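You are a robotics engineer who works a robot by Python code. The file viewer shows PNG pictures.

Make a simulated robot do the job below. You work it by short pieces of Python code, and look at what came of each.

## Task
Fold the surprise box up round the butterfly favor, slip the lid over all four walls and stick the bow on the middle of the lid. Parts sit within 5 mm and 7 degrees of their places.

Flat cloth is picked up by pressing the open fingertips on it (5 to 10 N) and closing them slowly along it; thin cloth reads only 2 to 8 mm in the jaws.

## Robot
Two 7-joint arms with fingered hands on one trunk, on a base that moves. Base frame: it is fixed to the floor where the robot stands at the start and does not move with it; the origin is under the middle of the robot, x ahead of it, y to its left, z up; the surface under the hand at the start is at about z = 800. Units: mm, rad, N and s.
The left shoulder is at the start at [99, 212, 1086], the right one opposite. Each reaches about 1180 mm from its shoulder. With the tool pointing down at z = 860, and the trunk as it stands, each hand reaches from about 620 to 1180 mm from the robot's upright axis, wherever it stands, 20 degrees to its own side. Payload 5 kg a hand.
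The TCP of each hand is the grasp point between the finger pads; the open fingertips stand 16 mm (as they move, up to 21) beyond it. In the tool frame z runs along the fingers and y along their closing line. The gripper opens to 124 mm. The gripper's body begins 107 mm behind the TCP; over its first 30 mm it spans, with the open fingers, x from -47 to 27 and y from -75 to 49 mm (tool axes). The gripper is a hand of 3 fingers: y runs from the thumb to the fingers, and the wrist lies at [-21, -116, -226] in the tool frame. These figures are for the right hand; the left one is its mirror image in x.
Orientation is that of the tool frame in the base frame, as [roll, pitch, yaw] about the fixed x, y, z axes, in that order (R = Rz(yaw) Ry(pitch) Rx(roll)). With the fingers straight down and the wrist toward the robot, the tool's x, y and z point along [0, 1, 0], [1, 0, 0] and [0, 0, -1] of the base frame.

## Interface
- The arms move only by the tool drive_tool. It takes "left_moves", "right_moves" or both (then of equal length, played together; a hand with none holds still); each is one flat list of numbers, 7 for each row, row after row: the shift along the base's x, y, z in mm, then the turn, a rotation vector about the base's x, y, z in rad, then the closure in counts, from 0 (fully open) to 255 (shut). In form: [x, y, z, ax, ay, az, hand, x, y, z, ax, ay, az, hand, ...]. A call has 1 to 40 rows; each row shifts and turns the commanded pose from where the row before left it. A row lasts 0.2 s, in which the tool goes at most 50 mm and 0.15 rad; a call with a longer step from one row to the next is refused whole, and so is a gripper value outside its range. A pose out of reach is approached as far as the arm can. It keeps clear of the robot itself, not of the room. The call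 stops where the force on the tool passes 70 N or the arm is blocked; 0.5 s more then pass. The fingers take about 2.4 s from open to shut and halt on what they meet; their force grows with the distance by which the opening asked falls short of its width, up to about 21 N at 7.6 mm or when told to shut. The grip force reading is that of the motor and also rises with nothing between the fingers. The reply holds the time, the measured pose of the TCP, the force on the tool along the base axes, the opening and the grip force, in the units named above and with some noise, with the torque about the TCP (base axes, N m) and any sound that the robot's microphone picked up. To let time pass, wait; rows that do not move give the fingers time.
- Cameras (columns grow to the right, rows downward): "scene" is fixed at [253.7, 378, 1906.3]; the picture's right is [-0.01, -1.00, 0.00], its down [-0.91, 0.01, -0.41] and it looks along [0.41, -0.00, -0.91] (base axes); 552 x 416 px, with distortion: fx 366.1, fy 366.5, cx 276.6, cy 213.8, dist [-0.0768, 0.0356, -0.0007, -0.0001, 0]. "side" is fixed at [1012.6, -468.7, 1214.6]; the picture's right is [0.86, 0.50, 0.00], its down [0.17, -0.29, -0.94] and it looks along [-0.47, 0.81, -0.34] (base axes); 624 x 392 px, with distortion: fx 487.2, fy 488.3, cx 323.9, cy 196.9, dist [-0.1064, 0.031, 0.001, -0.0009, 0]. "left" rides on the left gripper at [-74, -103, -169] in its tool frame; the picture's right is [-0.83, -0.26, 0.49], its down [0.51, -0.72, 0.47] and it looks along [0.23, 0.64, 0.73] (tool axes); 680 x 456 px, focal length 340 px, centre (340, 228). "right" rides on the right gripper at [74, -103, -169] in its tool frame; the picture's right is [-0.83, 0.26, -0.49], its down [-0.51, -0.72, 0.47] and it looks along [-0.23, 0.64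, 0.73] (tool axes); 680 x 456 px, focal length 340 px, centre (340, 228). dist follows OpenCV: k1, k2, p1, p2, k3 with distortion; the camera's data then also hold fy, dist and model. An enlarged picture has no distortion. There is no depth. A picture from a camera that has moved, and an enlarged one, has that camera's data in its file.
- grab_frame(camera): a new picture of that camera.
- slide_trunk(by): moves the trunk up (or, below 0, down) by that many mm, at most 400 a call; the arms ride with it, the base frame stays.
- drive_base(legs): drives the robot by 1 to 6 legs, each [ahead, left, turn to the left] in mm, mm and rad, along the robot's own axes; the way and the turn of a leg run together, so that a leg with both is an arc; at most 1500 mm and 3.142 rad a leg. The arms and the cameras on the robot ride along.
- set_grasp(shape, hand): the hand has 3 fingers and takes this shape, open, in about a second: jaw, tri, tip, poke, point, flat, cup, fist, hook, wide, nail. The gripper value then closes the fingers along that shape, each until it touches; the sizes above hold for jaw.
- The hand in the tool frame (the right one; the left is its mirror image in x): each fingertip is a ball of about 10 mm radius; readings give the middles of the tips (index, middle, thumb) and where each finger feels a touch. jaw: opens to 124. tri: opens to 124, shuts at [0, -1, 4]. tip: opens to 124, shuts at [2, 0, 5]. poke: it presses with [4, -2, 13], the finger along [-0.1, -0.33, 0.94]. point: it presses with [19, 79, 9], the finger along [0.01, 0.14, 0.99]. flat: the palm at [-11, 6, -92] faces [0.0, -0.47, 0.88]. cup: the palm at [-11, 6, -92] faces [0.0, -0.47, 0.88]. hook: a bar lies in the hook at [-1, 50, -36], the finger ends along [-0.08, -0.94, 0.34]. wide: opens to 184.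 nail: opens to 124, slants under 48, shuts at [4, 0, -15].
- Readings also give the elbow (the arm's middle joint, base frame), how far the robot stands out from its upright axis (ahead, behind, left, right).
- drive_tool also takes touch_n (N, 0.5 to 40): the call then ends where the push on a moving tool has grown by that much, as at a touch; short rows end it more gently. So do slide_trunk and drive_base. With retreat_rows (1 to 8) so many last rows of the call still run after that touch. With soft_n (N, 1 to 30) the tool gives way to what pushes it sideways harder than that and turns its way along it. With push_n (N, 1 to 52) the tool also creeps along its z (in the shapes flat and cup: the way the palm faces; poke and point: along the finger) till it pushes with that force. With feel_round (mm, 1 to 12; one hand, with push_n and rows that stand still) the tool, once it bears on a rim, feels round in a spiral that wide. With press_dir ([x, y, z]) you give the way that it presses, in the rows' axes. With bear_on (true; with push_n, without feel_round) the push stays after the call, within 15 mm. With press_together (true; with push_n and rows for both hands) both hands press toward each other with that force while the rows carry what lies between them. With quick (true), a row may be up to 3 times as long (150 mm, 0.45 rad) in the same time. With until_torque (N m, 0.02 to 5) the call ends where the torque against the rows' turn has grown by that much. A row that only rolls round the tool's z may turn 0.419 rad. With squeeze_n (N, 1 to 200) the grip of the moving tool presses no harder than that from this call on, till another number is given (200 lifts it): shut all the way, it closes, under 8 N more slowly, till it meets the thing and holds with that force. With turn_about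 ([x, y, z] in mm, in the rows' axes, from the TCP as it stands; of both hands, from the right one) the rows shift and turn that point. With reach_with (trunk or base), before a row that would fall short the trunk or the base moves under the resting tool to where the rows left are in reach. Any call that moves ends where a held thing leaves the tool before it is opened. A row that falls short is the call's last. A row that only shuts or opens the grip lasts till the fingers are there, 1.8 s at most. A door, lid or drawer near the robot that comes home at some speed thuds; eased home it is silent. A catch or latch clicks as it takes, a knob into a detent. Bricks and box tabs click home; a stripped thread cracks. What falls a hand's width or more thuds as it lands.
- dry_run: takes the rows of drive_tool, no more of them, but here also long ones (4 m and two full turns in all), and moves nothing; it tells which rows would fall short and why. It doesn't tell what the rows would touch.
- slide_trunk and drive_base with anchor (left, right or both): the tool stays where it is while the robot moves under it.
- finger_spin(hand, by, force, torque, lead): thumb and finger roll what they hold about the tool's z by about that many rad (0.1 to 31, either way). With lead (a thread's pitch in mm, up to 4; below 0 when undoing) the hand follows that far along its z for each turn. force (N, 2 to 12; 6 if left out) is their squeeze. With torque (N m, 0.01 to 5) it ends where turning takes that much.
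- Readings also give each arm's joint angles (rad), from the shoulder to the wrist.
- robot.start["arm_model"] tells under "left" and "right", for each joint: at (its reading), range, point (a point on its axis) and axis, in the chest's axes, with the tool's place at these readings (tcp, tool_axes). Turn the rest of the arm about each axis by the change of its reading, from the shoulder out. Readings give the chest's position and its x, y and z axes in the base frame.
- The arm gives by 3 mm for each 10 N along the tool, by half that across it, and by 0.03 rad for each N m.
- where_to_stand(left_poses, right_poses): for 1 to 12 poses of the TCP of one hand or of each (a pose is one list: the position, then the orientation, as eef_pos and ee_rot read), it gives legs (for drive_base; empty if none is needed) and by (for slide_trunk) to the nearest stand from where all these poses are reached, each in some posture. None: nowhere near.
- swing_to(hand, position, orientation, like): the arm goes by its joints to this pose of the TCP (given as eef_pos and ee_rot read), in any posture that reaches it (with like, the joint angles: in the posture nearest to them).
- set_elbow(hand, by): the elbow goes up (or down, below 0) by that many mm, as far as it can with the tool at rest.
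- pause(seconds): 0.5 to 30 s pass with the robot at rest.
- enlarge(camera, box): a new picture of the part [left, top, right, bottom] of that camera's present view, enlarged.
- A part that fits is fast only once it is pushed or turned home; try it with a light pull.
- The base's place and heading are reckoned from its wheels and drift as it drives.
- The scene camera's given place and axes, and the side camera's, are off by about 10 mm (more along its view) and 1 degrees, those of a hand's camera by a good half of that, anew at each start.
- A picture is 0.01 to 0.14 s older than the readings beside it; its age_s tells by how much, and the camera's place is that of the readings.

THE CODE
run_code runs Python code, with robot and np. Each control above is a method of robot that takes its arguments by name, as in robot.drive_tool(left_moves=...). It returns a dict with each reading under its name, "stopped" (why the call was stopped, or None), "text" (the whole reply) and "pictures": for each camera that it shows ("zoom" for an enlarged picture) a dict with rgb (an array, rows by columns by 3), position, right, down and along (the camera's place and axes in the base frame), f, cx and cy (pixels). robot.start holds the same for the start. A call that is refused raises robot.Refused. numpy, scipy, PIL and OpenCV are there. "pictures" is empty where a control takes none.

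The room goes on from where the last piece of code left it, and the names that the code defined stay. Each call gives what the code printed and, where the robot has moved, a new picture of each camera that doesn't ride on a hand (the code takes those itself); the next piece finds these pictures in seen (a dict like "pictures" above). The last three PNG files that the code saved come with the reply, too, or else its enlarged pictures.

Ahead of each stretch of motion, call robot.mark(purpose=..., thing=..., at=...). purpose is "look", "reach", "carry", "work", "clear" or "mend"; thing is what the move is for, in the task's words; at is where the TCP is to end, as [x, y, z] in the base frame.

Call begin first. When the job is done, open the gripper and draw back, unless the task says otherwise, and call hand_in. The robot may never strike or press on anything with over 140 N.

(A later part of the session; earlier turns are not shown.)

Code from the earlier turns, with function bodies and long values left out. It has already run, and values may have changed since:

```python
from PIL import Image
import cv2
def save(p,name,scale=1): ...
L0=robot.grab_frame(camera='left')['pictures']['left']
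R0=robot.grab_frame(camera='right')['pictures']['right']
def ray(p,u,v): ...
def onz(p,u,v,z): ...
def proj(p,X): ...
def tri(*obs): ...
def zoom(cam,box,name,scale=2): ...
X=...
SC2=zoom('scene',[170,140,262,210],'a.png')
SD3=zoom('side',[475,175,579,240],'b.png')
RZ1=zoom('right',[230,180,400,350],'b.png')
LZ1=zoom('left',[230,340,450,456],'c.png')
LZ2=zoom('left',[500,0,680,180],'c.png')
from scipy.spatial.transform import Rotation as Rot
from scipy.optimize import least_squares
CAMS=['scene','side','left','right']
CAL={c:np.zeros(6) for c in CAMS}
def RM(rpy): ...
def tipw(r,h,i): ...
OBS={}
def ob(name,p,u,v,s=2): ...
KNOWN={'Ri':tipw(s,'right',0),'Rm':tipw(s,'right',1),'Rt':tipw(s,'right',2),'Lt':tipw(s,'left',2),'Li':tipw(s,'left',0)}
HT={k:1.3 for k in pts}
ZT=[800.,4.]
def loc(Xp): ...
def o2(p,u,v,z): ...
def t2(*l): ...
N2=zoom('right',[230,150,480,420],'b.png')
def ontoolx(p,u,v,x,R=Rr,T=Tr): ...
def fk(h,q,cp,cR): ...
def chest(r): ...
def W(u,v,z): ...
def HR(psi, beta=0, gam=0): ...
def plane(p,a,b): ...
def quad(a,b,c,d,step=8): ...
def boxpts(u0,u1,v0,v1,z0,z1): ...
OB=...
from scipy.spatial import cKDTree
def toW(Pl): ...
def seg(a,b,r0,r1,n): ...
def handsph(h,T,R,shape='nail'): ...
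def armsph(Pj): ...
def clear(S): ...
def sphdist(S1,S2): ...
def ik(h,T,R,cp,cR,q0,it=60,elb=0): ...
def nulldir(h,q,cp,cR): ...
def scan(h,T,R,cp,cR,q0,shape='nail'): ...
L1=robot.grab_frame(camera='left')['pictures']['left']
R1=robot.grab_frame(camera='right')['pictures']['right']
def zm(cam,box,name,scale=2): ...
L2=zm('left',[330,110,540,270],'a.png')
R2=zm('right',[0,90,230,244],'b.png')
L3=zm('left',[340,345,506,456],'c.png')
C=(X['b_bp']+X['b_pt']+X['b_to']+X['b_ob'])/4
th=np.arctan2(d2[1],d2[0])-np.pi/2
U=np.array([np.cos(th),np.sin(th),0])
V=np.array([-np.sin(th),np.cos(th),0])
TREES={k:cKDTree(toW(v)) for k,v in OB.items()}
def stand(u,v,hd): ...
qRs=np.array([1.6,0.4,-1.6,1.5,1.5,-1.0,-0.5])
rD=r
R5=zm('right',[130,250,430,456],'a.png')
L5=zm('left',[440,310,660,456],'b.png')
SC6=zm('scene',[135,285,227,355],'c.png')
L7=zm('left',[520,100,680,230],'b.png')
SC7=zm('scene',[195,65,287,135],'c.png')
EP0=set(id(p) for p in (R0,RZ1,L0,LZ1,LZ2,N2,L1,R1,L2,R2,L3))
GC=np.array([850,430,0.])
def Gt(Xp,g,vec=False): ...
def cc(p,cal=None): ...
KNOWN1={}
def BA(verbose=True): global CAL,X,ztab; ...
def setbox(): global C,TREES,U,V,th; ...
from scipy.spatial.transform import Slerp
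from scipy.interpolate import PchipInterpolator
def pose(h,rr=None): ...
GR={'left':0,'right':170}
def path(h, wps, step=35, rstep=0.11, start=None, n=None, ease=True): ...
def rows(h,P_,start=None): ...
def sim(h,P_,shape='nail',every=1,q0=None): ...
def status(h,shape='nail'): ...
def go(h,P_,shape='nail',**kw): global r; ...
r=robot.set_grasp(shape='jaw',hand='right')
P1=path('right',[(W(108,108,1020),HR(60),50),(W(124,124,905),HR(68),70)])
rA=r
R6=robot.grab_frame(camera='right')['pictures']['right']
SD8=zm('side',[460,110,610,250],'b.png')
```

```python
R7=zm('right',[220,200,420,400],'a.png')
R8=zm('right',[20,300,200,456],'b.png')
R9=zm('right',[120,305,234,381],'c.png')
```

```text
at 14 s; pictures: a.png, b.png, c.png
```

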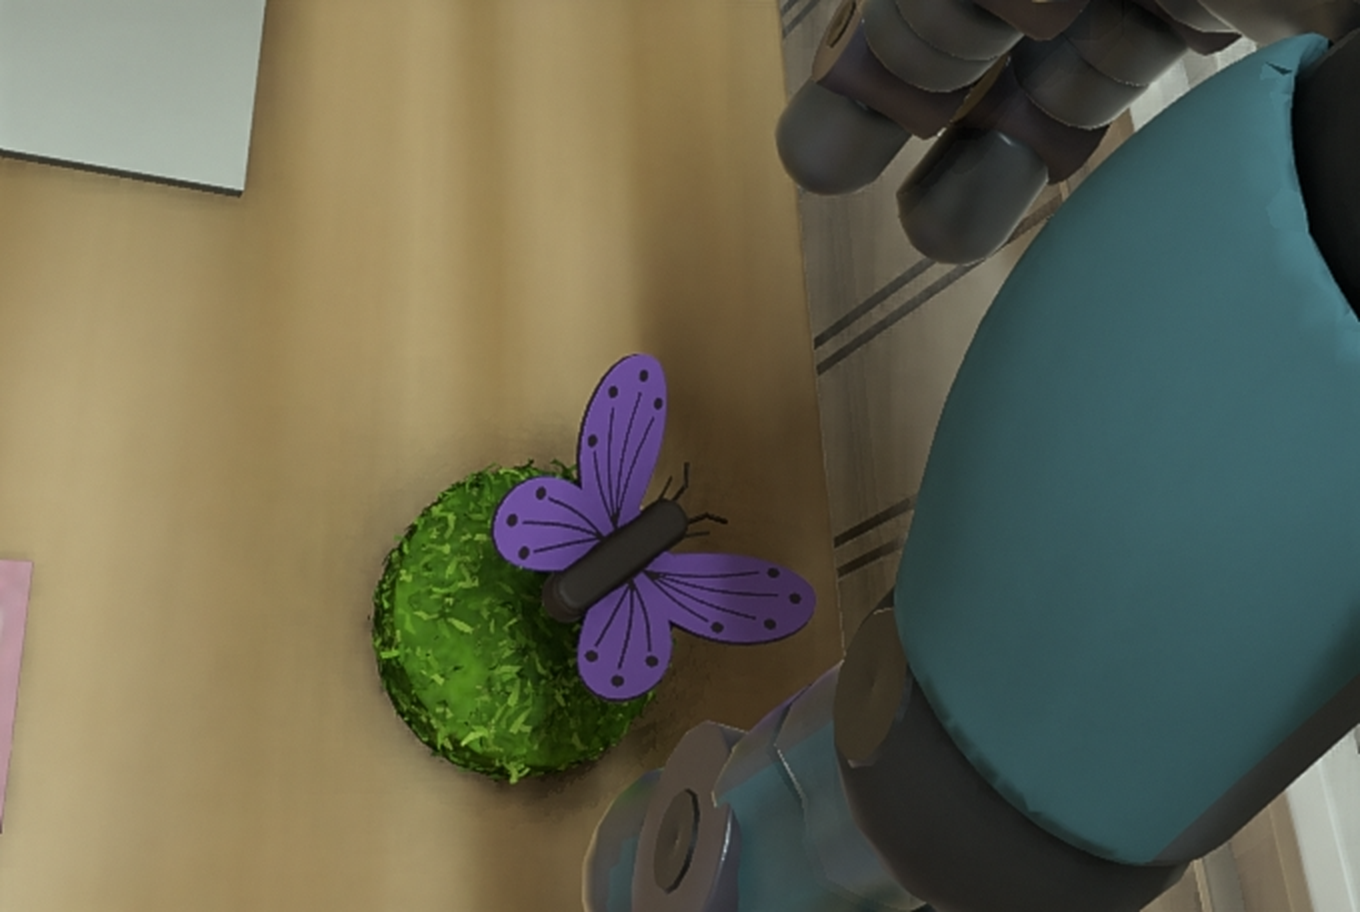

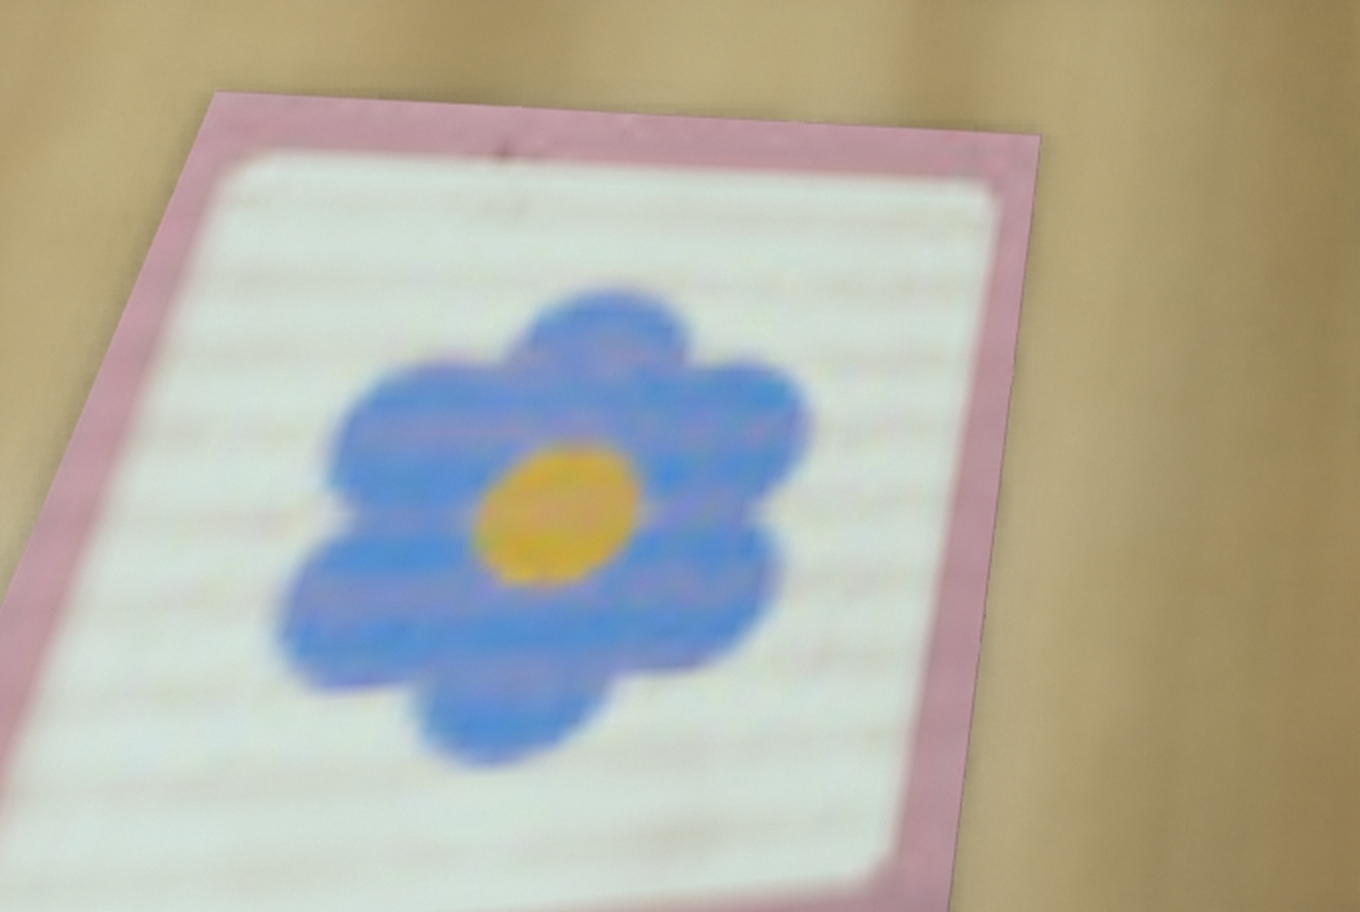

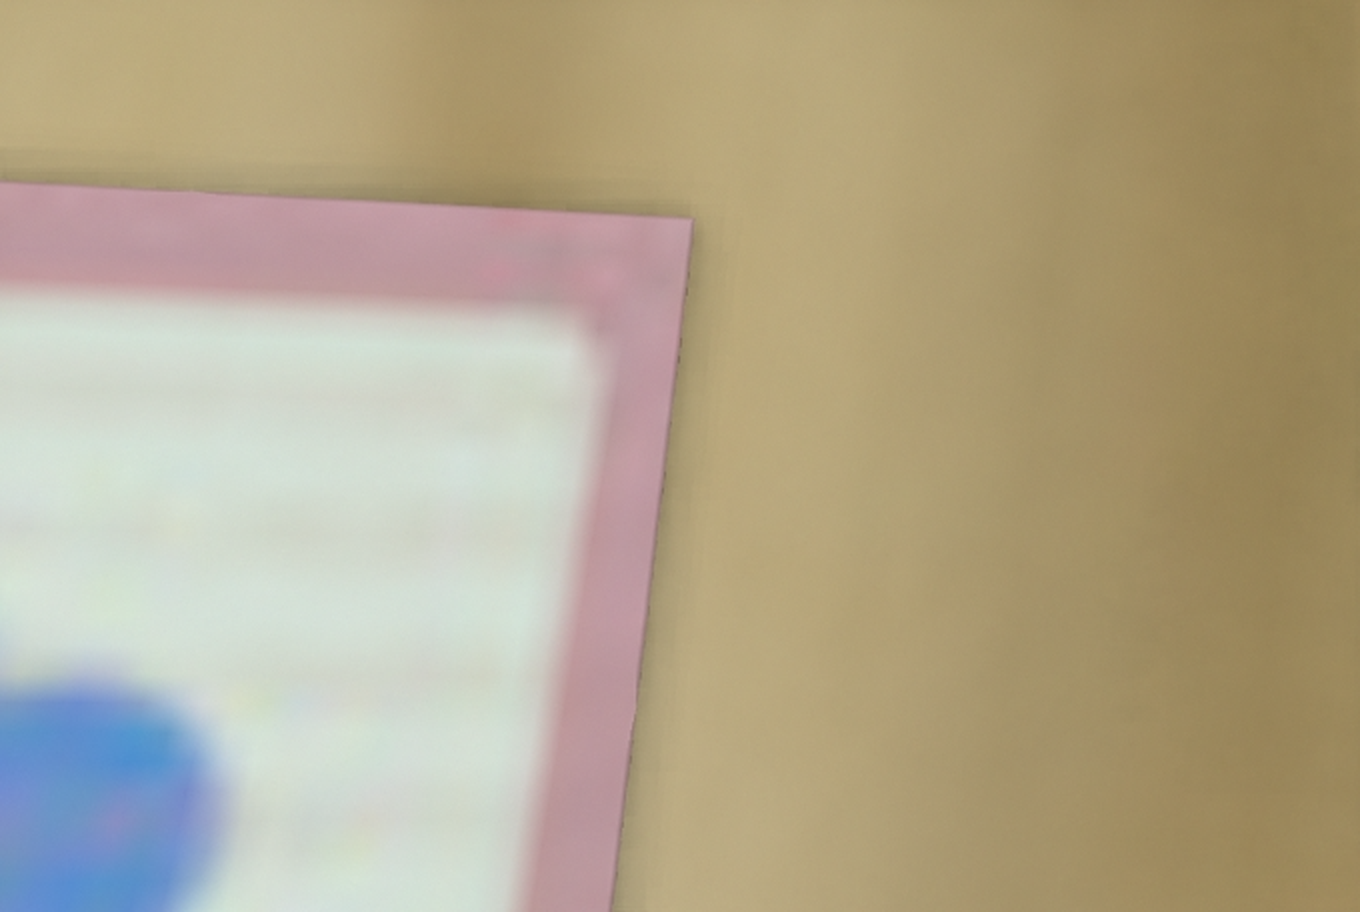

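```python
for n,l in {'blue_near':[(R8,216,92)],'blue_far':[(R8,1040,136)],'fblue':[(R8,556,515)],'fav_head':[(R7,673,516)],'fav_tail':[(R7,563,597)],'Ri3':[(R7,833,138)],'Rm3':[(R7,954,208),(SD8,648,375)],
 'ssplate':[(R7,242,191),(SD8,362,557),(R5,226,147)]}.items():
    for o in l: ob(n,*o)
KNOWN1['Ri3']=tipw(rA,'right',0);KNOWN1['Rm3']=tipw(rA,'right',1)
BA(False); setbox()
for n in ('fav_head','fav_tail','fwR','fwL','blue_far','ssplate'): print(n,loc(X[n]))
def circfit(Pp):
    Pp=np.array(Pp)[:,:2]; A=np.c_[2*Pp,np.ones(len(Pp))]; s=np.linalg.lstsq(A,(Pp**2).sum(1),rcond=None)[0]; return s[:2],np.sqrt(s[2]+s[:2]@s[:2])
print(circfit([loc(o2(R7,u,v,ztab)) for u,v in [(375,610),(378,650),(400,715),(450,765),(520,780),(390,560)]]))
print(circfit([loc(o2(SD3,u,v,ztab)) for u,v in [(436,590),(465,614),(500,630),(560,646),(620,652),(690,645),(725,625)]]))
print(circfit([loc(o2(SC2,u,v,ztab)) for u,v in [(447,490),(470,522),(500,538),(535,543),(580,532),(612,503),(626,470)]]))
for z in (808,811,814): print(z,circfit([loc(o2(R7,u,v,z)) for u,v in [(420,520),(470,475),(530,464),(645,705),(605,752),(385,610),(420,720)]]))
def overlay(p,Ps,name,col=(255,0,0),scale=2):
    im=np.array(Image.fromarray(p['rgb']).resize((p['rgb'].shape[1]*scale,p['rgb'].shape[0]*scale),Image.LANCZOS))
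    q=cc(p)
    for Xp in Ps:
        u,v=(proj(q,Xp)+0.5)*scale-0.5; cv2.circle(im,(int(round(u)),int(round(v))),2,col,-1)
    Image.fromarray(im).save(name)
fc=(loc(X['fav_head'])+loc(X['fav_tail']))/2; print(fc)
ring=[W(fc[0]+26*np.cos(a),fc[1]+26*np.sin(a),z) for a in np.linspace(0,6.28,40) for z in (ztab,ztab+12)]
overlay(SD3,ring,'a.png'); overlay(R7,ring,'b.png')
```

```text
scene [ -6.85   3.02 -12.4 ] [ 1.31 -0.01  0.17]
side [-1.92 -1.12 -1.59] [0.13 0.59 0.01]
left [-2.8  -1.75 -5.68] [-0.26 -0.36 -0.24]
right [-0.71 -1.52 -3.56] [-0.58  0.15  0.66]
G [-0.3 -5.8] -0.5410235518771558 ztab 798.9123488336394 cost 92.44653259599214
blue_far [838.88 565.42 800.05] [('sc', [-0.2, -0.4]), ('si', [-0.0, 0.3]), ('le', [-0.3, -0.1]), ('ri', [-1.6, 0.2]), ('le', [0.3, -0.9]), ('ri', [-0.2, -0.1])]
b_ob [796.27 452.13 800.27] [('sc', [0.1, -0.2]), ('si', [-0.6, -0.0]), ('ri', [0.3, 0.5]), ('le', [-0.3, 0.2]), ('ri', [-0.0, 0.6]), ('le', [-1.3, -0.7])]
red [817.7   44.24 814.45] [('sc', [0.3, 0.0]), ('si', [-0.4, 0.1]), ('ri', [0.3, -2.3]), ('le', [-0.2, 0.8])]
psBR [559.09 148.5  803.49] [('sc', [3.3, -2.0]), ('si', [-0.8, -0.2]), ('le', [-0.2, 0.3])]
psTL [ 543.83  596.58 1066.61] [('sc', [0.3, 0.8]), ('si', [1.7, -0.4])]
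ssTR [ 793.78  625.63 1067.23] [('sc', [1.5, -0.5]), ('si', [-0.4, -0.1]), ('le', [-0.2, 0.0])]
ball2 [844.   189.29 859.93] [('sc', [0.1, 0.3]), ('si', [0.2, -0.2]), ('le', [0.1, 1.7]), ('ri', [0.5, 0.1])]
fav_tail [911.14 582.48 847.62] [('sc', [-0.0, -0.2]), ('si', [-0.2, 0.0]), ('le', [0.2, -1.4]), ('ri', [-0.3, -0.3]), ('le', [-0.2, 0.3]), ('ri', [0.0, 0.1])]
fwL [904.5  621.16 859.11] [('sc', [0.3, 0.4]), ('si', [1.8, -0.2]), ('ri', [-1.4, 0.3])]
Rt2 [ 753.98  440.47 1308.17] [('sc', [-0.6, 0.1]), ('ri', [0.2, 1.9])]
[855.5  429.78 800.16] 24.269134456532854
fav_head [133.54 130.81 847.37]
fav_tail [113.49 116.34 847.62]
fwR [152.32 114.1  858.52]
fwL [123.33 154.33 859.11]
blue_far [ 40.59 130.49 800.05]
ssplate [ 66.81 201.98 803.11]
(array([124.79, 123.24]), np.float64(26.749434540911594))
(array([123.29, 123.97]), np.float64(26.231323667858156))
(array([124.56, 124.2 ]), np.float64(27.232470403933213))
808 (array([124.32, 123.65]), np.float64(27.2894932879616))
811 (array([123.12, 122.91]), np.float64(26.98602188574498))
814 (array([121.92, 122.16]), np.float64(26.682550483529223))
[123.51 123.57 847.49]
at 14 s; pictures: a.png, b.png
```

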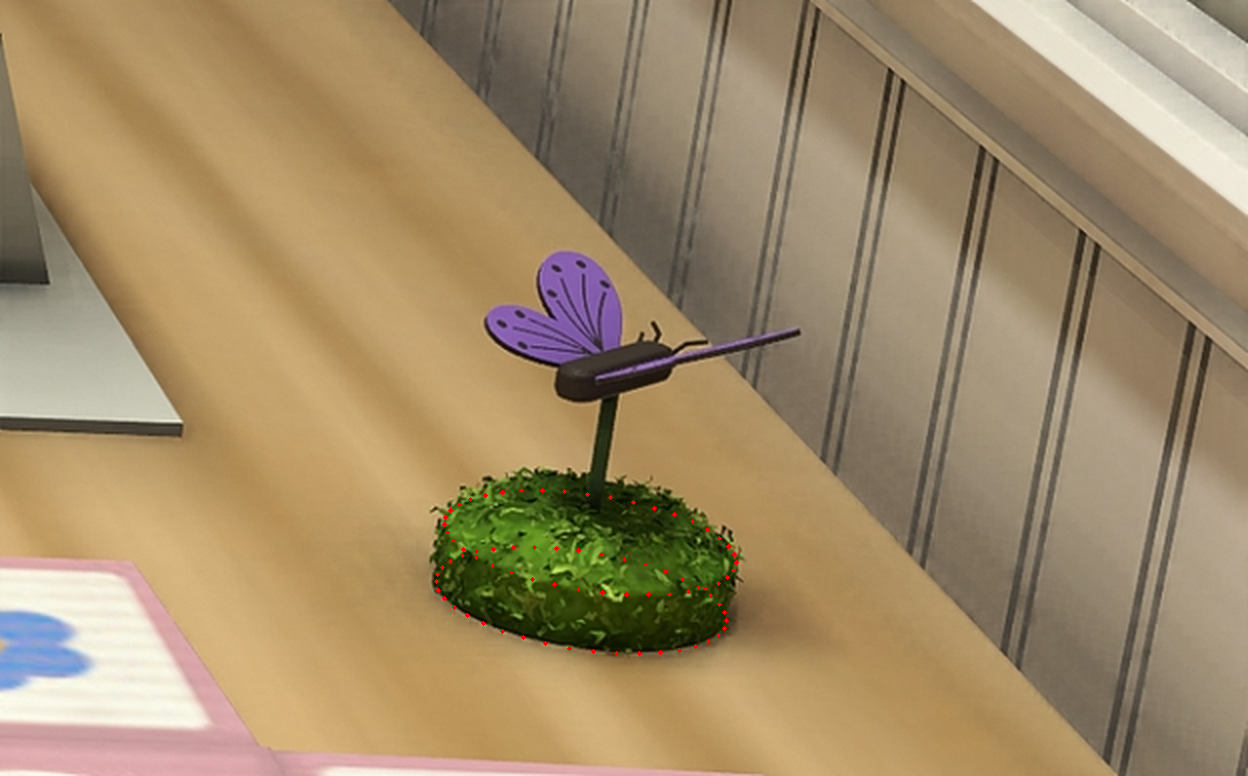

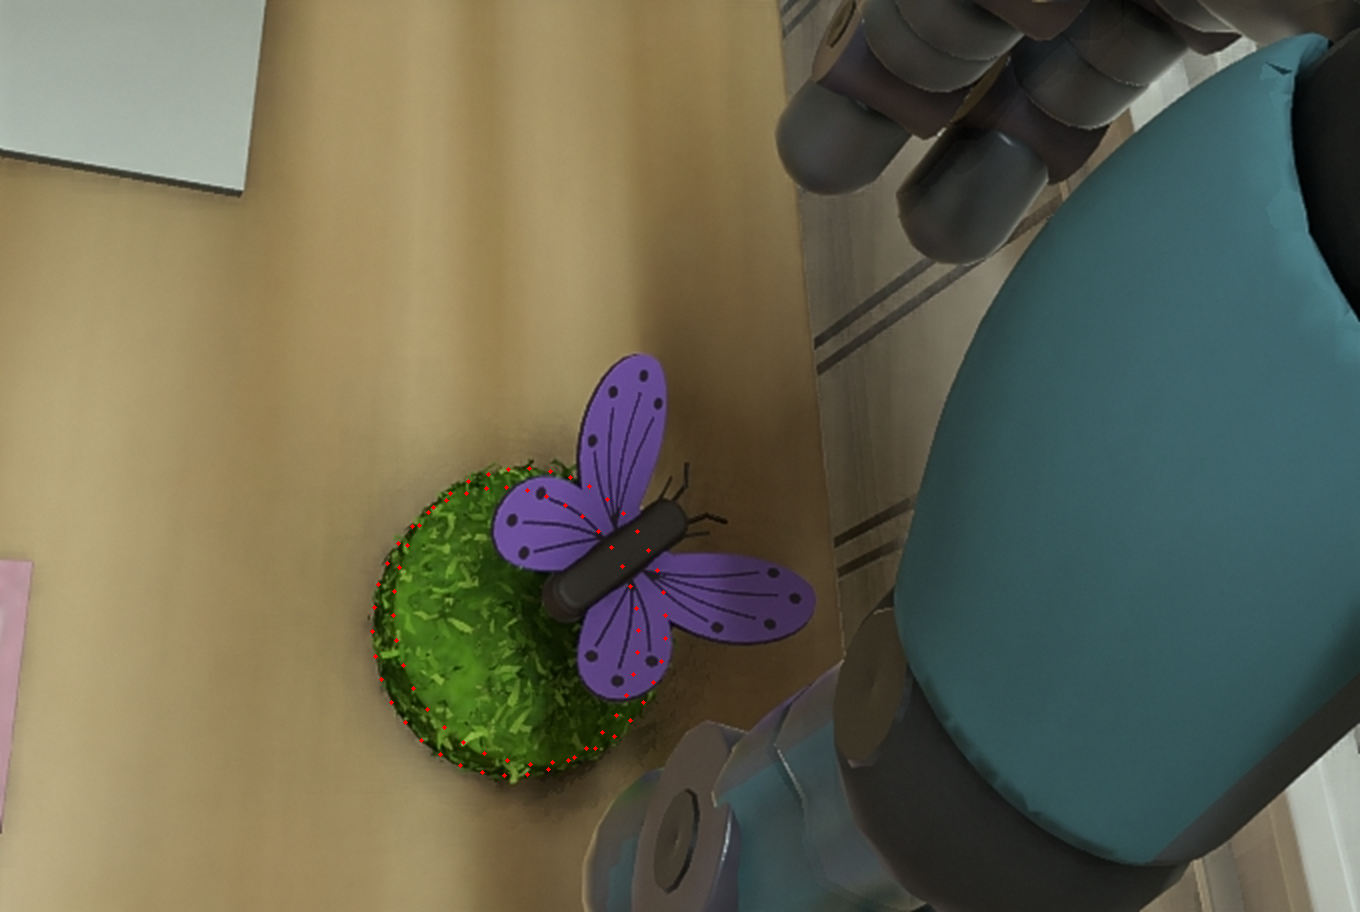

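```python
Rg=HR(68); Tf=W(fc[0]+0.3,fc[1],0)-Rg@np.array([-2,1,0.]); Tf[2]=826
robot.mark(purpose='reach',thing='butterfly favor',at=[Tf[0],Tf[1],816])
go('right',path('right',[(Tf+[0,0,45],Rg,88),(Tf,Rg,124)],step=22),'jaw')
P_=[(Tf-[0,0,2*i],Rg,124) for i in range(1,9)]
go('right',P_,'jaw',touch_n=1.5)
R10=zm('right',[220,180,440,420],'a.png'); SD9=zm('side',[472,175,576,240],'b.png')
```

```text
right t 16.2 TCP [122.32 125.32 824.1 ] psi 67.9 beta 0.1 gam -0.0 open 63.2 gf 0.0 F [0.1, 0.2, -0.5] None stopped None
   elbow [-179. -326. 1133.] q [1.23, 0.319, -1.316, 1.141, 1.274, -0.803, -0.325] arm {'ply': 113.0, 'sur': 159.0, 'rack': 113.0, 'stem': 614.0, 'wall': 61.0} hand {'ply': 226.0, 'sur': 112.0, 'rack': 170.0, 'stem': 527.0, 'wall': 28.0} tips [[7.9, 41.0, 4.7], [-16.4, 41.7, 5.4], [-0.4, -42.9, 4.2]]
right t 18.2 TCP [121.2  121.88 816.9 ] psi 67.9 beta -0.4 gam 0.1 open 63.6 gf 0.1 F [0.6, -0.2, 0.3] None stopped stopped in row 7 (right hand): the force on the tool changed by as much as was asked; the commanded pose now lies on the row's line, as far along as the tool got
   elbow [-181. -327. 1127.] q [1.218, 0.321, -1.311, 1.136, 1.274, -0.789, -0.339] arm {'ply': 111.0, 'sur': 163.0, 'rack': 106.0, 'stem': 616.0, 'wall': 62.0} hand {'ply': 227.0, 'sur': 112.0, 'rack': 161.0, 'stem': 529.0, 'wall': 30.0} tips [[7.9, 41.0, 4.7], [-16.4, 41.7, 5.4], [-0.7, -43.0, 4.6]]
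   ['right_touch: [-, -, [5.1, -47.7, 16.0]]', "stopped in row 7 (right hand): the force on the tool changed by as much as was asked; the commanded pose now lies on the row's line, as far along as the tool got"]
at 18 s; pictures: scene, side, a.png, b.png
```

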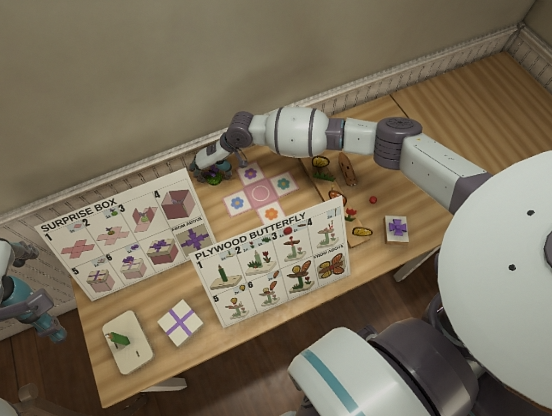

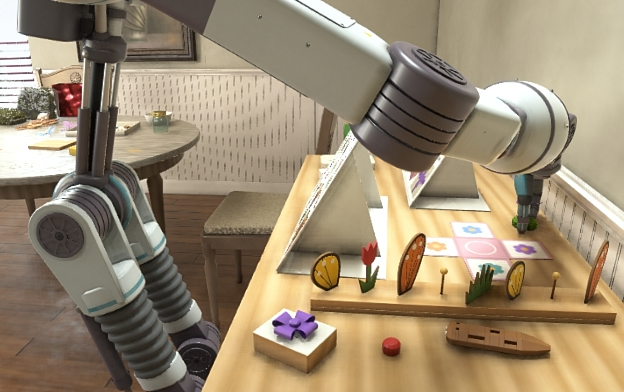

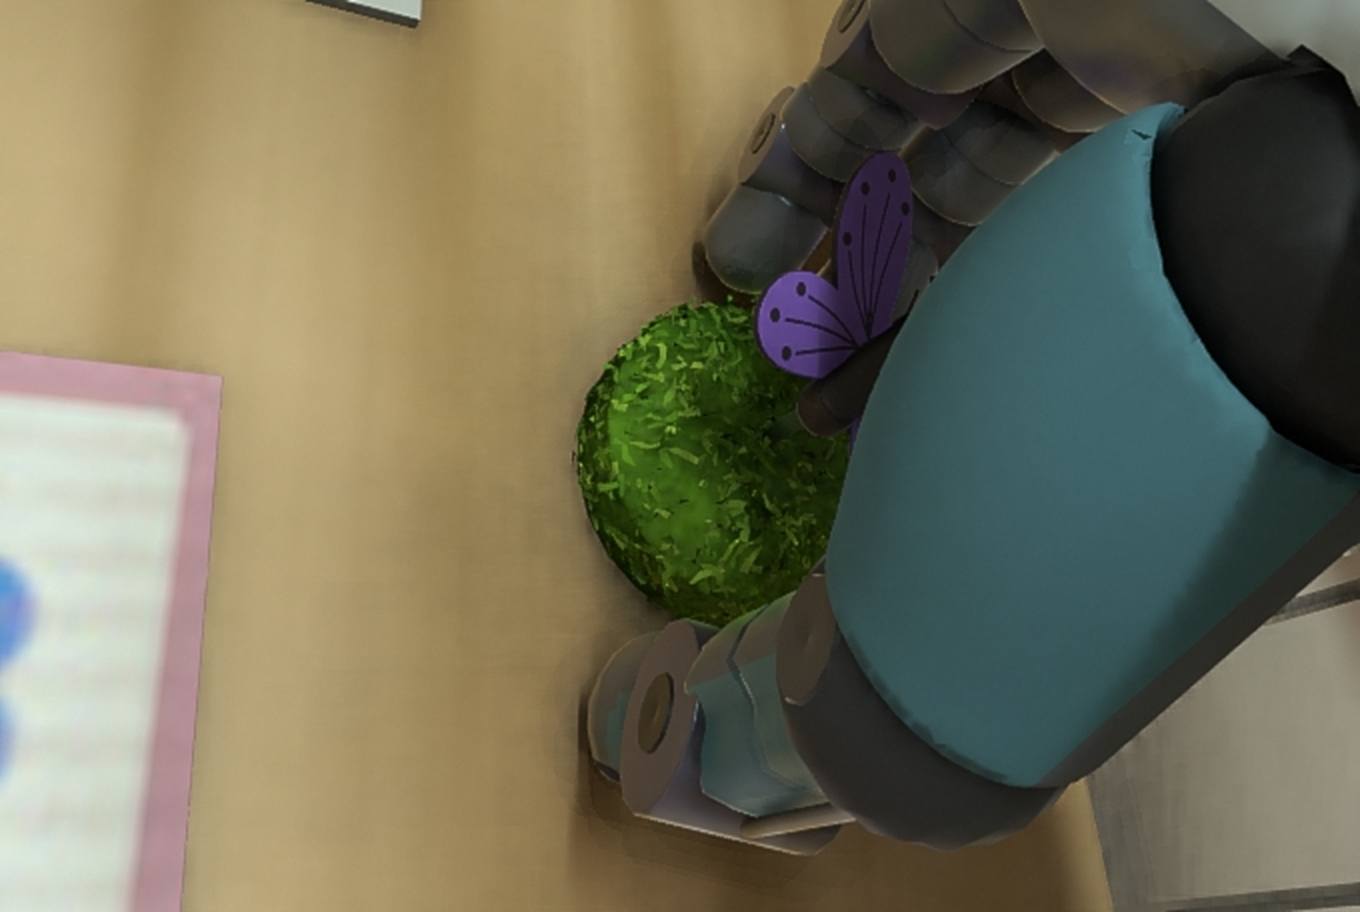

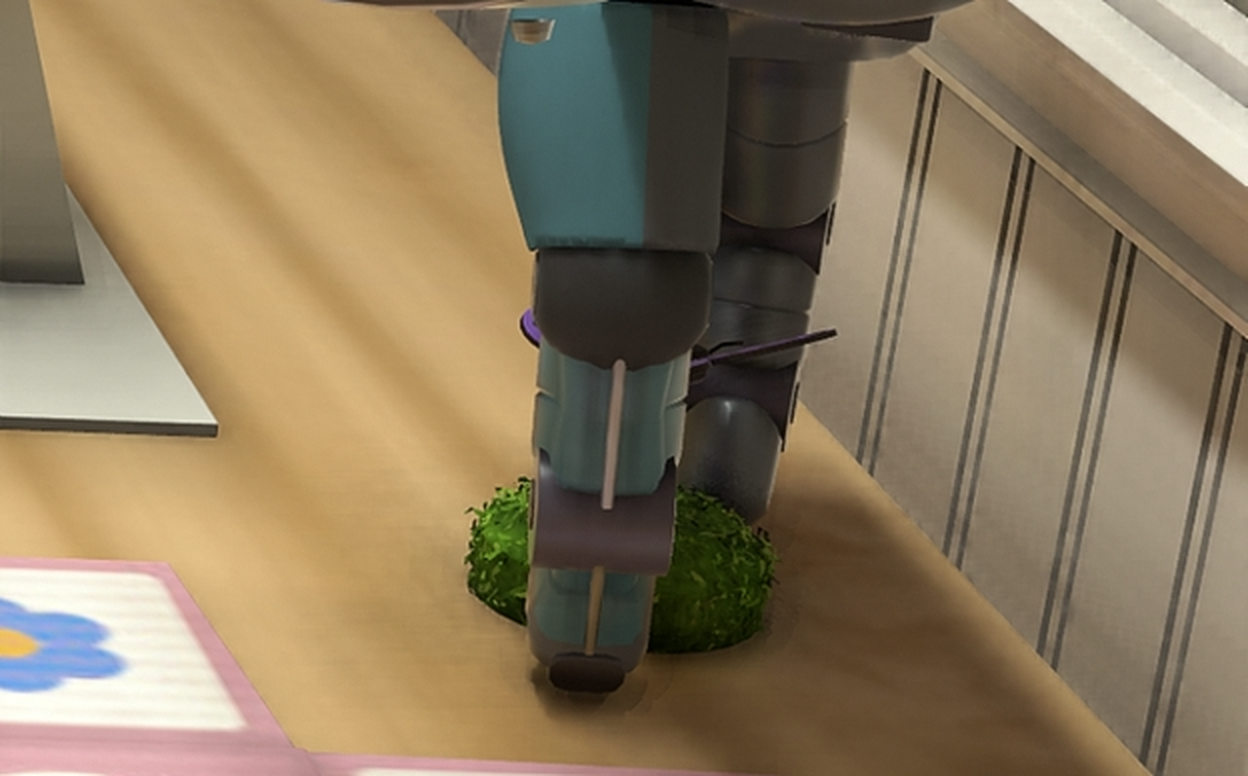

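```python
robot.mark(purpose='carry',thing='butterfly favor',at=W(0,0,818).tolist())
T,R=pose('right')
go('right',[(T+V*0.8+U*0.3+[0,0,0.4],R,124),(T+V*0.8+U*0.3+[0,0,0.4],R,175)],'jaw',squeeze_n=7)
rG=r
SD10=zm('side',[472,175,576,240],'b.png'); R11=zm('right',[220,180,440,420],'a.png')
```

```text
right t 19.4 TCP [122.04 123.25 816.8 ] psi 67.8 beta -0.3 gam -0.0 open 47.0 gf 7.7 F [-0.3, 0.0, -0.4] None stopped None
   elbow [-181. -324. 1124.] q [1.218, 0.319, -1.311, 1.133, 1.274, -0.789, -0.34] arm {'ply': 111.0, 'sur': 163.0, 'rack': 106.0, 'stem': 615.0, 'wall': 62.0} hand {'ply': 227.0, 'sur': 112.0, 'rack': 163.0, 'stem': 529.0, 'wall': 29.0} tips [[8.2, 32.0, 5.1], [-15.5, 31.8, 3.8], [-0.1, -34.7, 4.0]]
   ['right_touch: [[6.3, 23.9, 5.6], [-11.6, 22.8, 3.7], [-0.7, -26.3, 5.4]]']
at 19 s; pictures: scene, side, b.png, a.png
```

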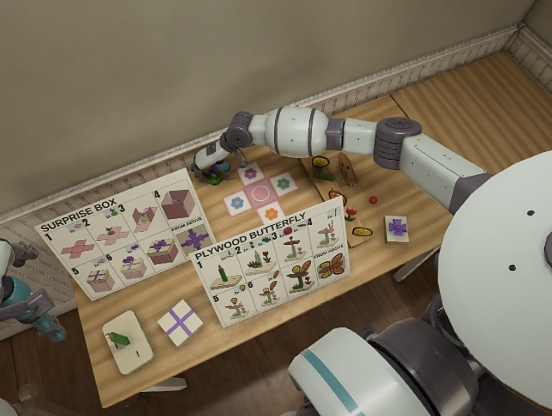

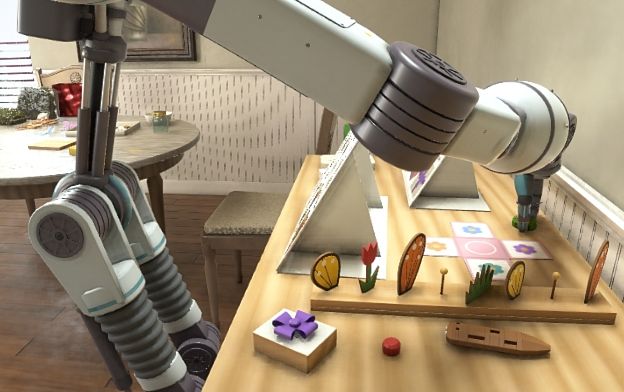

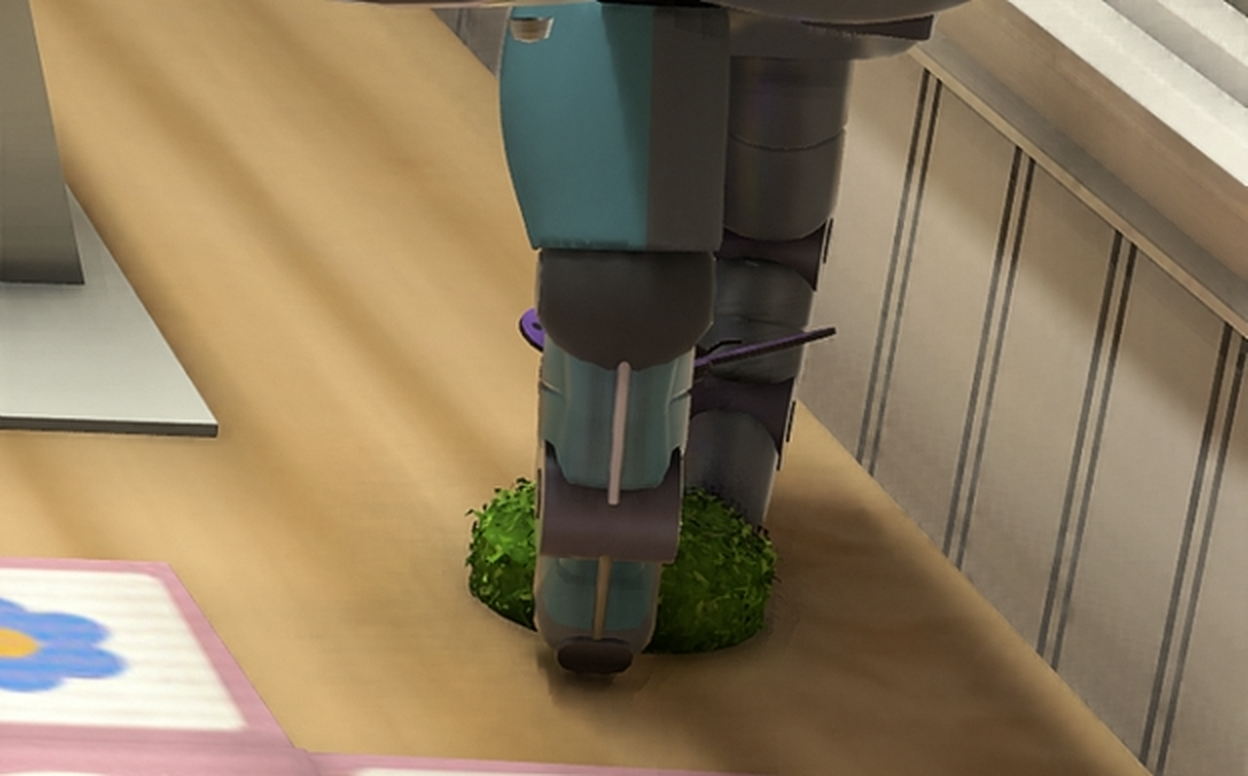

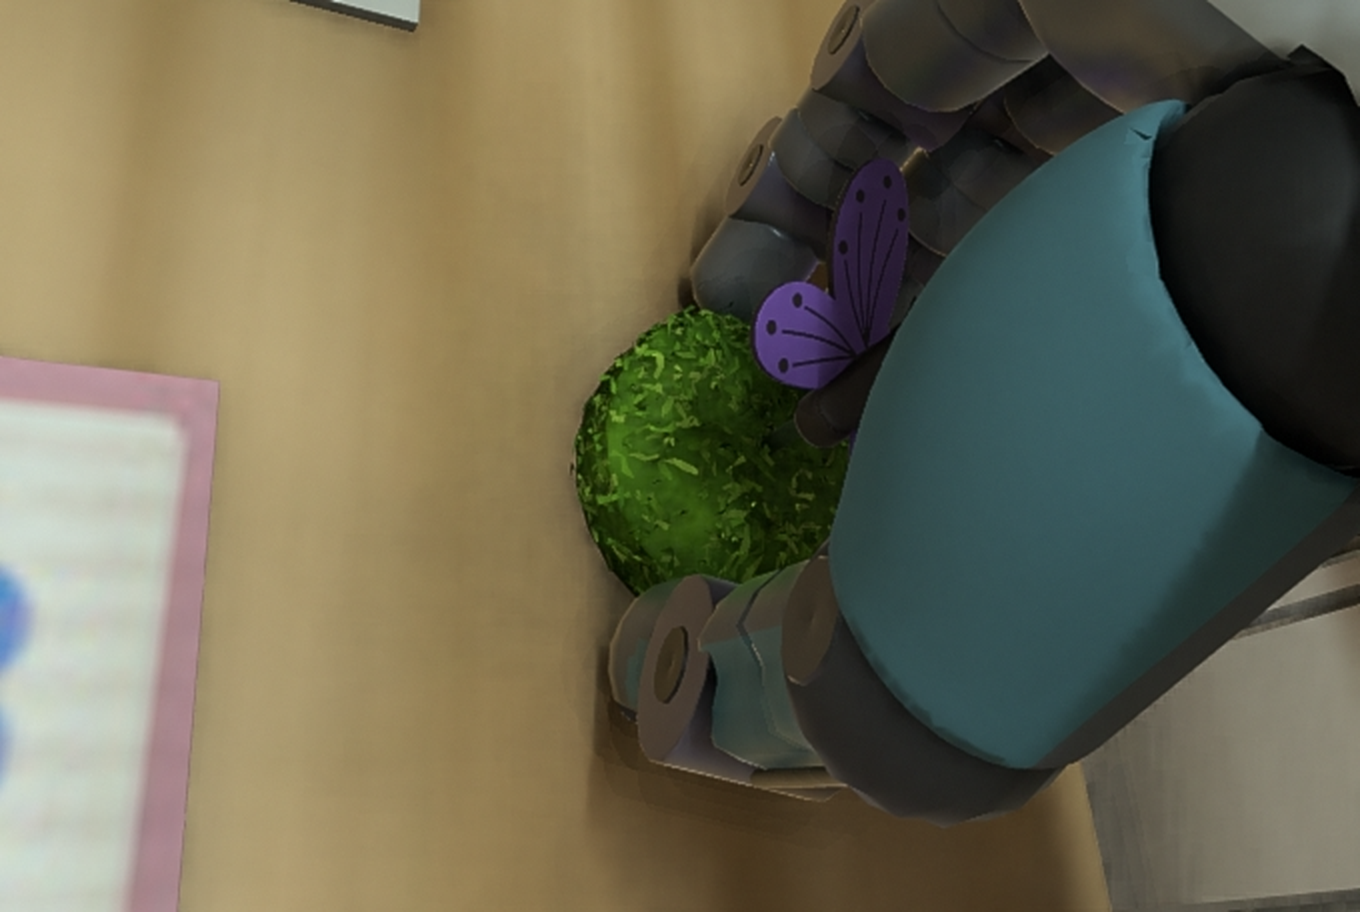

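```python
fo,frad=circfit([[6.3,23.9],[-11.6,22.8],[-0.7,-26.3]]); print(fo,frad, loc(pose('right')[0]+pose('right')[1]@np.r_[fo,0]))
hd=loc(X['fav_head'])-loc(X['fav_tail']); wg=loc(X['fwL'])-loc(X['fwR']); print(np.degrees(np.arctan2(hd[1],hd[0])),np.degrees(np.arctan2(wg[1],wg[0]))-90)
Rp=HR(67.8-35.8,-0.3); Tp=W(0,0,826)-Rp@np.r_[fo,0]
T,R=pose('right')
P_=path('right',[(T+[0,0,22],R,175),(W(60,60,852),HR(50,-0.3),175),(Tp+[0,0,14],Rp,175),(Tp,Rp,175)],step=22,rstep=0.09)
q=sim('right',P_,'jaw',2)
if min(clear(armsph(fk('right',q,*chest(r))[2])).values())>35:
    go('right',P_,'jaw'); rP=r
    R12=zm('right',[100,170,440,456],'a.png'); SD11=zm('side',[425,195,545,275],'b.png')
```

```text
[-1.18 -0.65] 25.658744082289534 [122.89 122.21 816.8 ]
35.81595600655017 35.78388261860458
0 [122. 123. 833.] True elb [-179. -331. 1134.] wall 63.0 hand wall 28.0 [ 1.23  0.33 -1.31  1.16  1.27 -0.81 -0.31]
2 [112. 113. 846.] True elb [-181. -355. 1137.] wall 84.0 hand wall 32.0 [ 1.23  0.38 -1.32  1.27  1.15 -0.81 -0.1 ]
4 [ 74.  75. 851.] True elb [-199. -412. 1132.] ply 116.0 hand wall 61.0 [ 1.19  0.5  -1.33  1.5   0.93 -0.85  0.24]
6 [ 36.  37. 851.] True elb [-225. -457. 1120.] ply 89.0 hand wall 90.0 [ 1.12  0.59 -1.3   1.68  0.72 -0.93  0.53]
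8 [  4.   5. 844.] True elb [-251. -486. 1106.] ply 54.0 hand ply 91.0 [ 1.04  0.65 -1.27  1.81  0.56 -1.02  0.75]
10 [ -0.   1. 826.] True elb [-260. -485. 1094.] ply 46.0 hand ply 82.0 [ 1.01  0.65 -1.27  1.8   0.5  -1.03  0.82]
right t 22.1 TCP [  0.43   1.69 825.5 ] psi 32.6 beta -0.3 gam -0.1 open 46.4 gf 7.2 F [0.2, -0.1, 0.5] None stopped None
   elbow [-263. -486. 1089.] q [0.995, 0.646, -1.246, 1.803, 0.501, -1.038, 0.791] arm {'ply': 47.0, 'sur': 250.0, 'rack': 67.0, 'stem': 620.0, 'wall': 246.0} hand {'ply': 84.0, 'sur': 174.0, 'rack': 111.0, 'stem': 546.0, 'wall': 118.0} tips [[8.2, 32.0, 5.1], [-16.2, 31.3, 3.9], [-0.1, -34.7, 4.0]]
   ['right_touch: [[6.0, 24.2, 4.7], [-12.6, 22.7, 3.8], [-0.2, -26.6, 4.4]]']
at 22 s; pictures: scene, side, a.png, b.png
```

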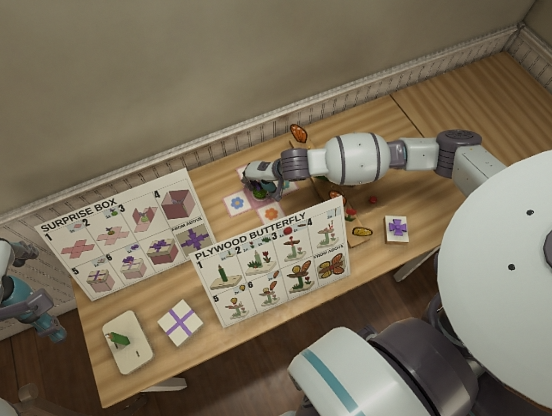

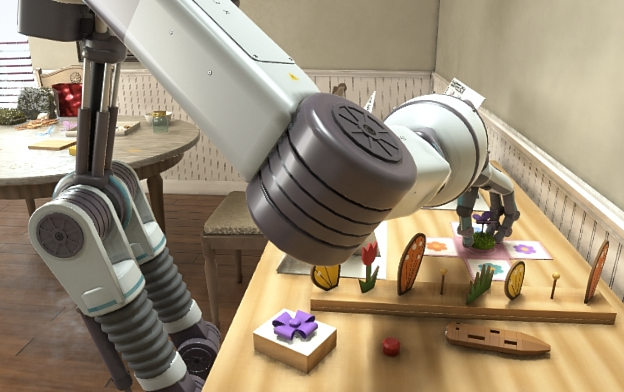

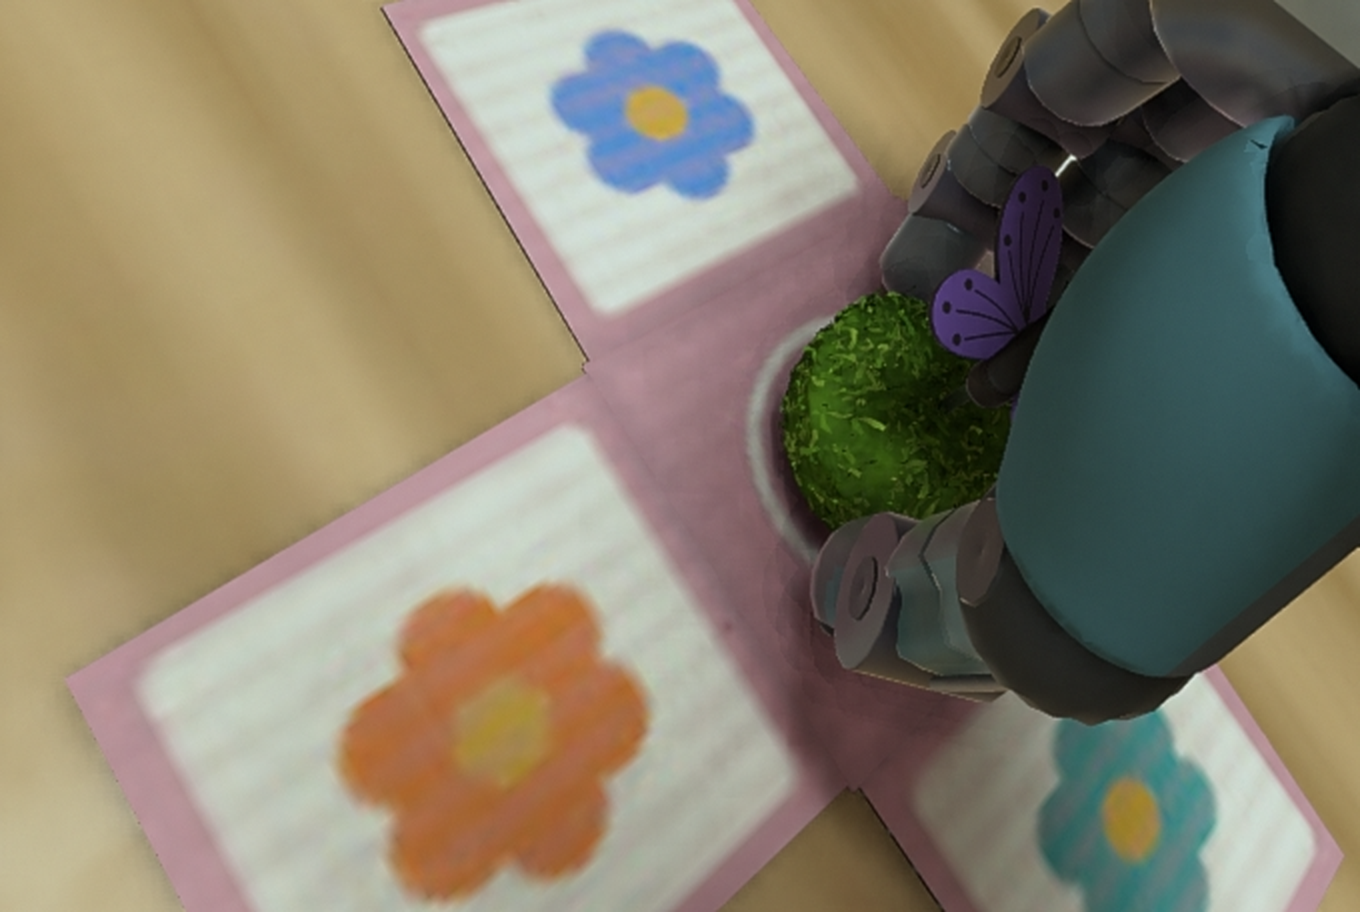

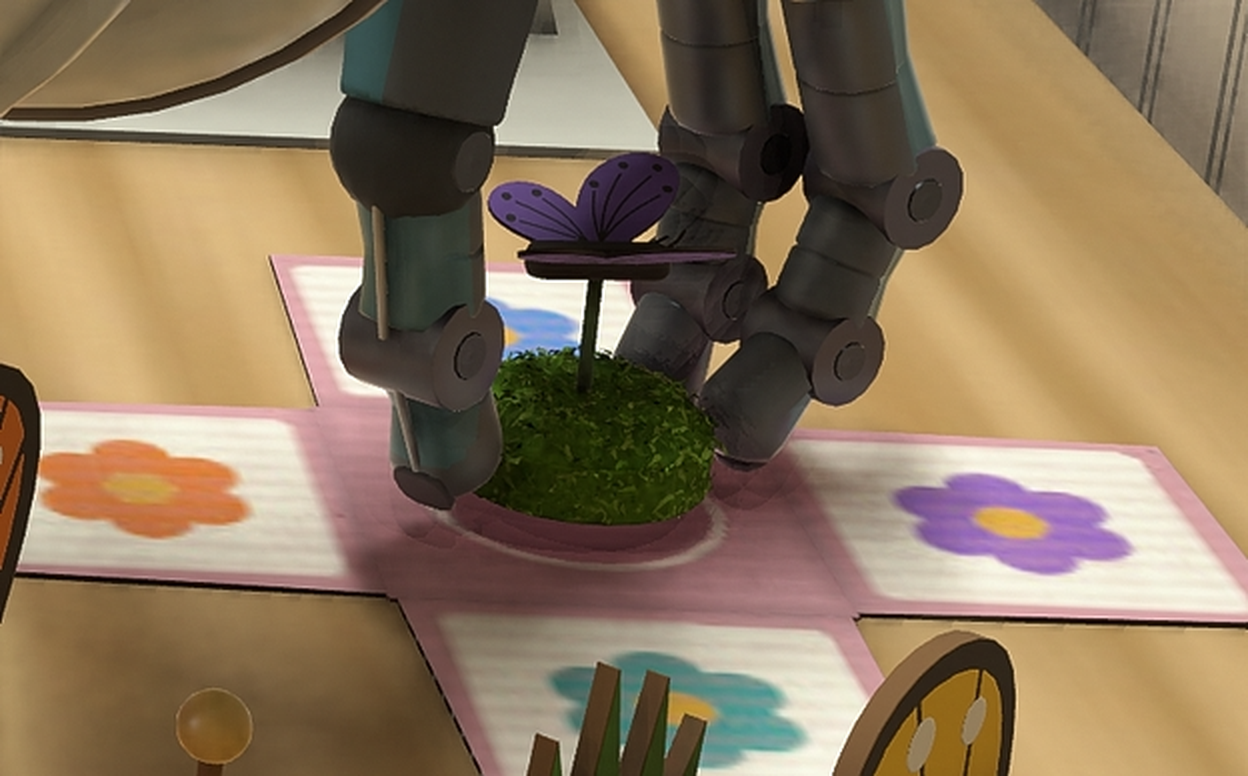

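```python
for n,(u,v) in {'blue_near':(383,8),'fblue':(656,112),'b_ob':(587,368),'or_l':(66,680),'for':(505,730),'b_to':(855,788),'fteal':(1131,818),'teal_far':(1343,855)}.items():
    print(n,loc(o2(R12,u,v,801.5)),loc(X[n])); ob(n,R12,u,v)
ob('blue_far',R10,222,377); ob('ssplate',R10,418,20)
ZT=[800.2,0.4]
BA(False); setbox()
T,R=pose('right'); fo,frad=circfit([[6.0,24.2],[-12.6,22.7],[-0.2,-26.6]]); print(fo,frad,loc(T+R@np.r_[fo,0]))
zb=ztab+8.7
print(circfit([loc(o2(SD11,u,v,zb)) for u,v in [(478,495),(510,510),(560,521),(610,525),(660,521),(695,508),(712,485)]]))
print(circfit([loc(o2(R12,u,v,zb)) for u,v in [(780,420),(785,460),(803,497),(825,523),(790,375)]]))
ring=[T+R@np.array([fo[0]+26*np.cos(a),fo[1]+26*np.sin(a),z]) for a in np.linspace(0,6.28,40) for z in (16.6,4.6)]
overlay(SD11,ring,'a.png'); overlay(R12,ring,'b.png')
```

```text
blue_near [-40.77 129.46 801.5 ] [-40.85 130.12 800.56]
fblue [ -0.23  87.78 801.5 ] [ -0.26  87.81 800.6 ]
b_ob [-45.09  44.34 801.5 ] [-44.81  44.73 800.27]
or_l [-130.37   40.57  801.5 ] [-129.45   41.24  800.21]
for [-87.75  -0.21 801.5 ] [-88.03  -0.05 800.24]
b_to [-44.85 -45.16 801.5 ] [-44.59 -44.64 800.03]
fteal [ -0.13 -88.09 801.5 ] [  0.53 -87.98 800.02]
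teal_far [  40.19 -130.47  801.5 ] [  40.46 -130.16  800.19]
scene [ -6.19   3.32 -10.74] [ 1.33 -0.01  0.2 ]
side [-2.61 -1.58  0.09] [0.13 0.63 0.  ]
left [-2.39 -2.5  -5.04] [-0.27 -0.34 -0.22]
right [-0.98 -1.87 -3.45] [-0.6   0.18  0.65]
G [-0.05 -4.98] -0.5330638205782882 ztab 799.97414808645 cost 99.33157662574432
blue_far [838.88 565.3  801.11] [('sc', [-0.3, -0.5]), ('si', [0.1, 0.3]), ('le', [-0.4, -0.2]), ('ri', [-1.5, -0.0]), ('le', [0.2, -1.0]), ('ri', [0.0, -0.0]), ('ri', [-0.9, -0.0])]
red [817.44  45.21 815.3 ] [('sc', [0.2, 0.1]), ('si', [-0.4, 0.1]), ('ri', [0.3, -2.3]), ('le', [-0.3, 0.6])]
psBR [559.42 149.27 804.31] [('sc', [3.3, -2.0]), ('si', [-0.9, -0.2]), ('le', [-0.2, 0.3])]
psTL [ 544.29  596.35 1066.91] [('sc', [0.3, 0.8]), ('si', [1.6, -0.3])]
ssTR [ 793.8   625.38 1067.72] [('sc', [1.3, -0.6]), ('si', [-0.2, -0.2]), ('le', [-0.2, 0.1])]
ball2 [843.78 189.85 860.79] [('sc', [0.1, 0.2]), ('si', [0.3, -0.2]), ('le', [0.1, 1.9]), ('ri', [0.5, 0.2])]
fav_tail [910.81 582.25 848.55] [('sc', [-0.1, -0.1]), ('si', [-0.2, -0.0]), ('le', [0.2, -1.3]), ('ri', [-0.4, -0.3]), ('le', [-0.2, 0.4]), ('ri', [0.2, 0.2])]
or_l [719.95 413.66 801.3 ] [('ri', [-0.3, 1.3]), ('ri', [0.2, -0.1])]
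fwL [904.28 620.84 860.01] [('sc', [0.2, 0.4]), ('si', [1.8, -0.2]), ('ri', [-1.3, 0.3])]
Rt2 [ 753.73  440.47 1308.15] [('sc', [-0.6, 0.1]), ('ri', [0.2, 2.4])]
[855.31 429.77 801.21] 24.21083475056069
[-1.35 -0.68] 25.9448604570006 [  0.77   0.11 825.5 ]
(array([-0.19,  2.69]), np.float64(27.186324073073983))
(array([-2.46,  1.69]), np.float64(23.323012697014377))
at 22 s; pictures: a.png, b.png
```

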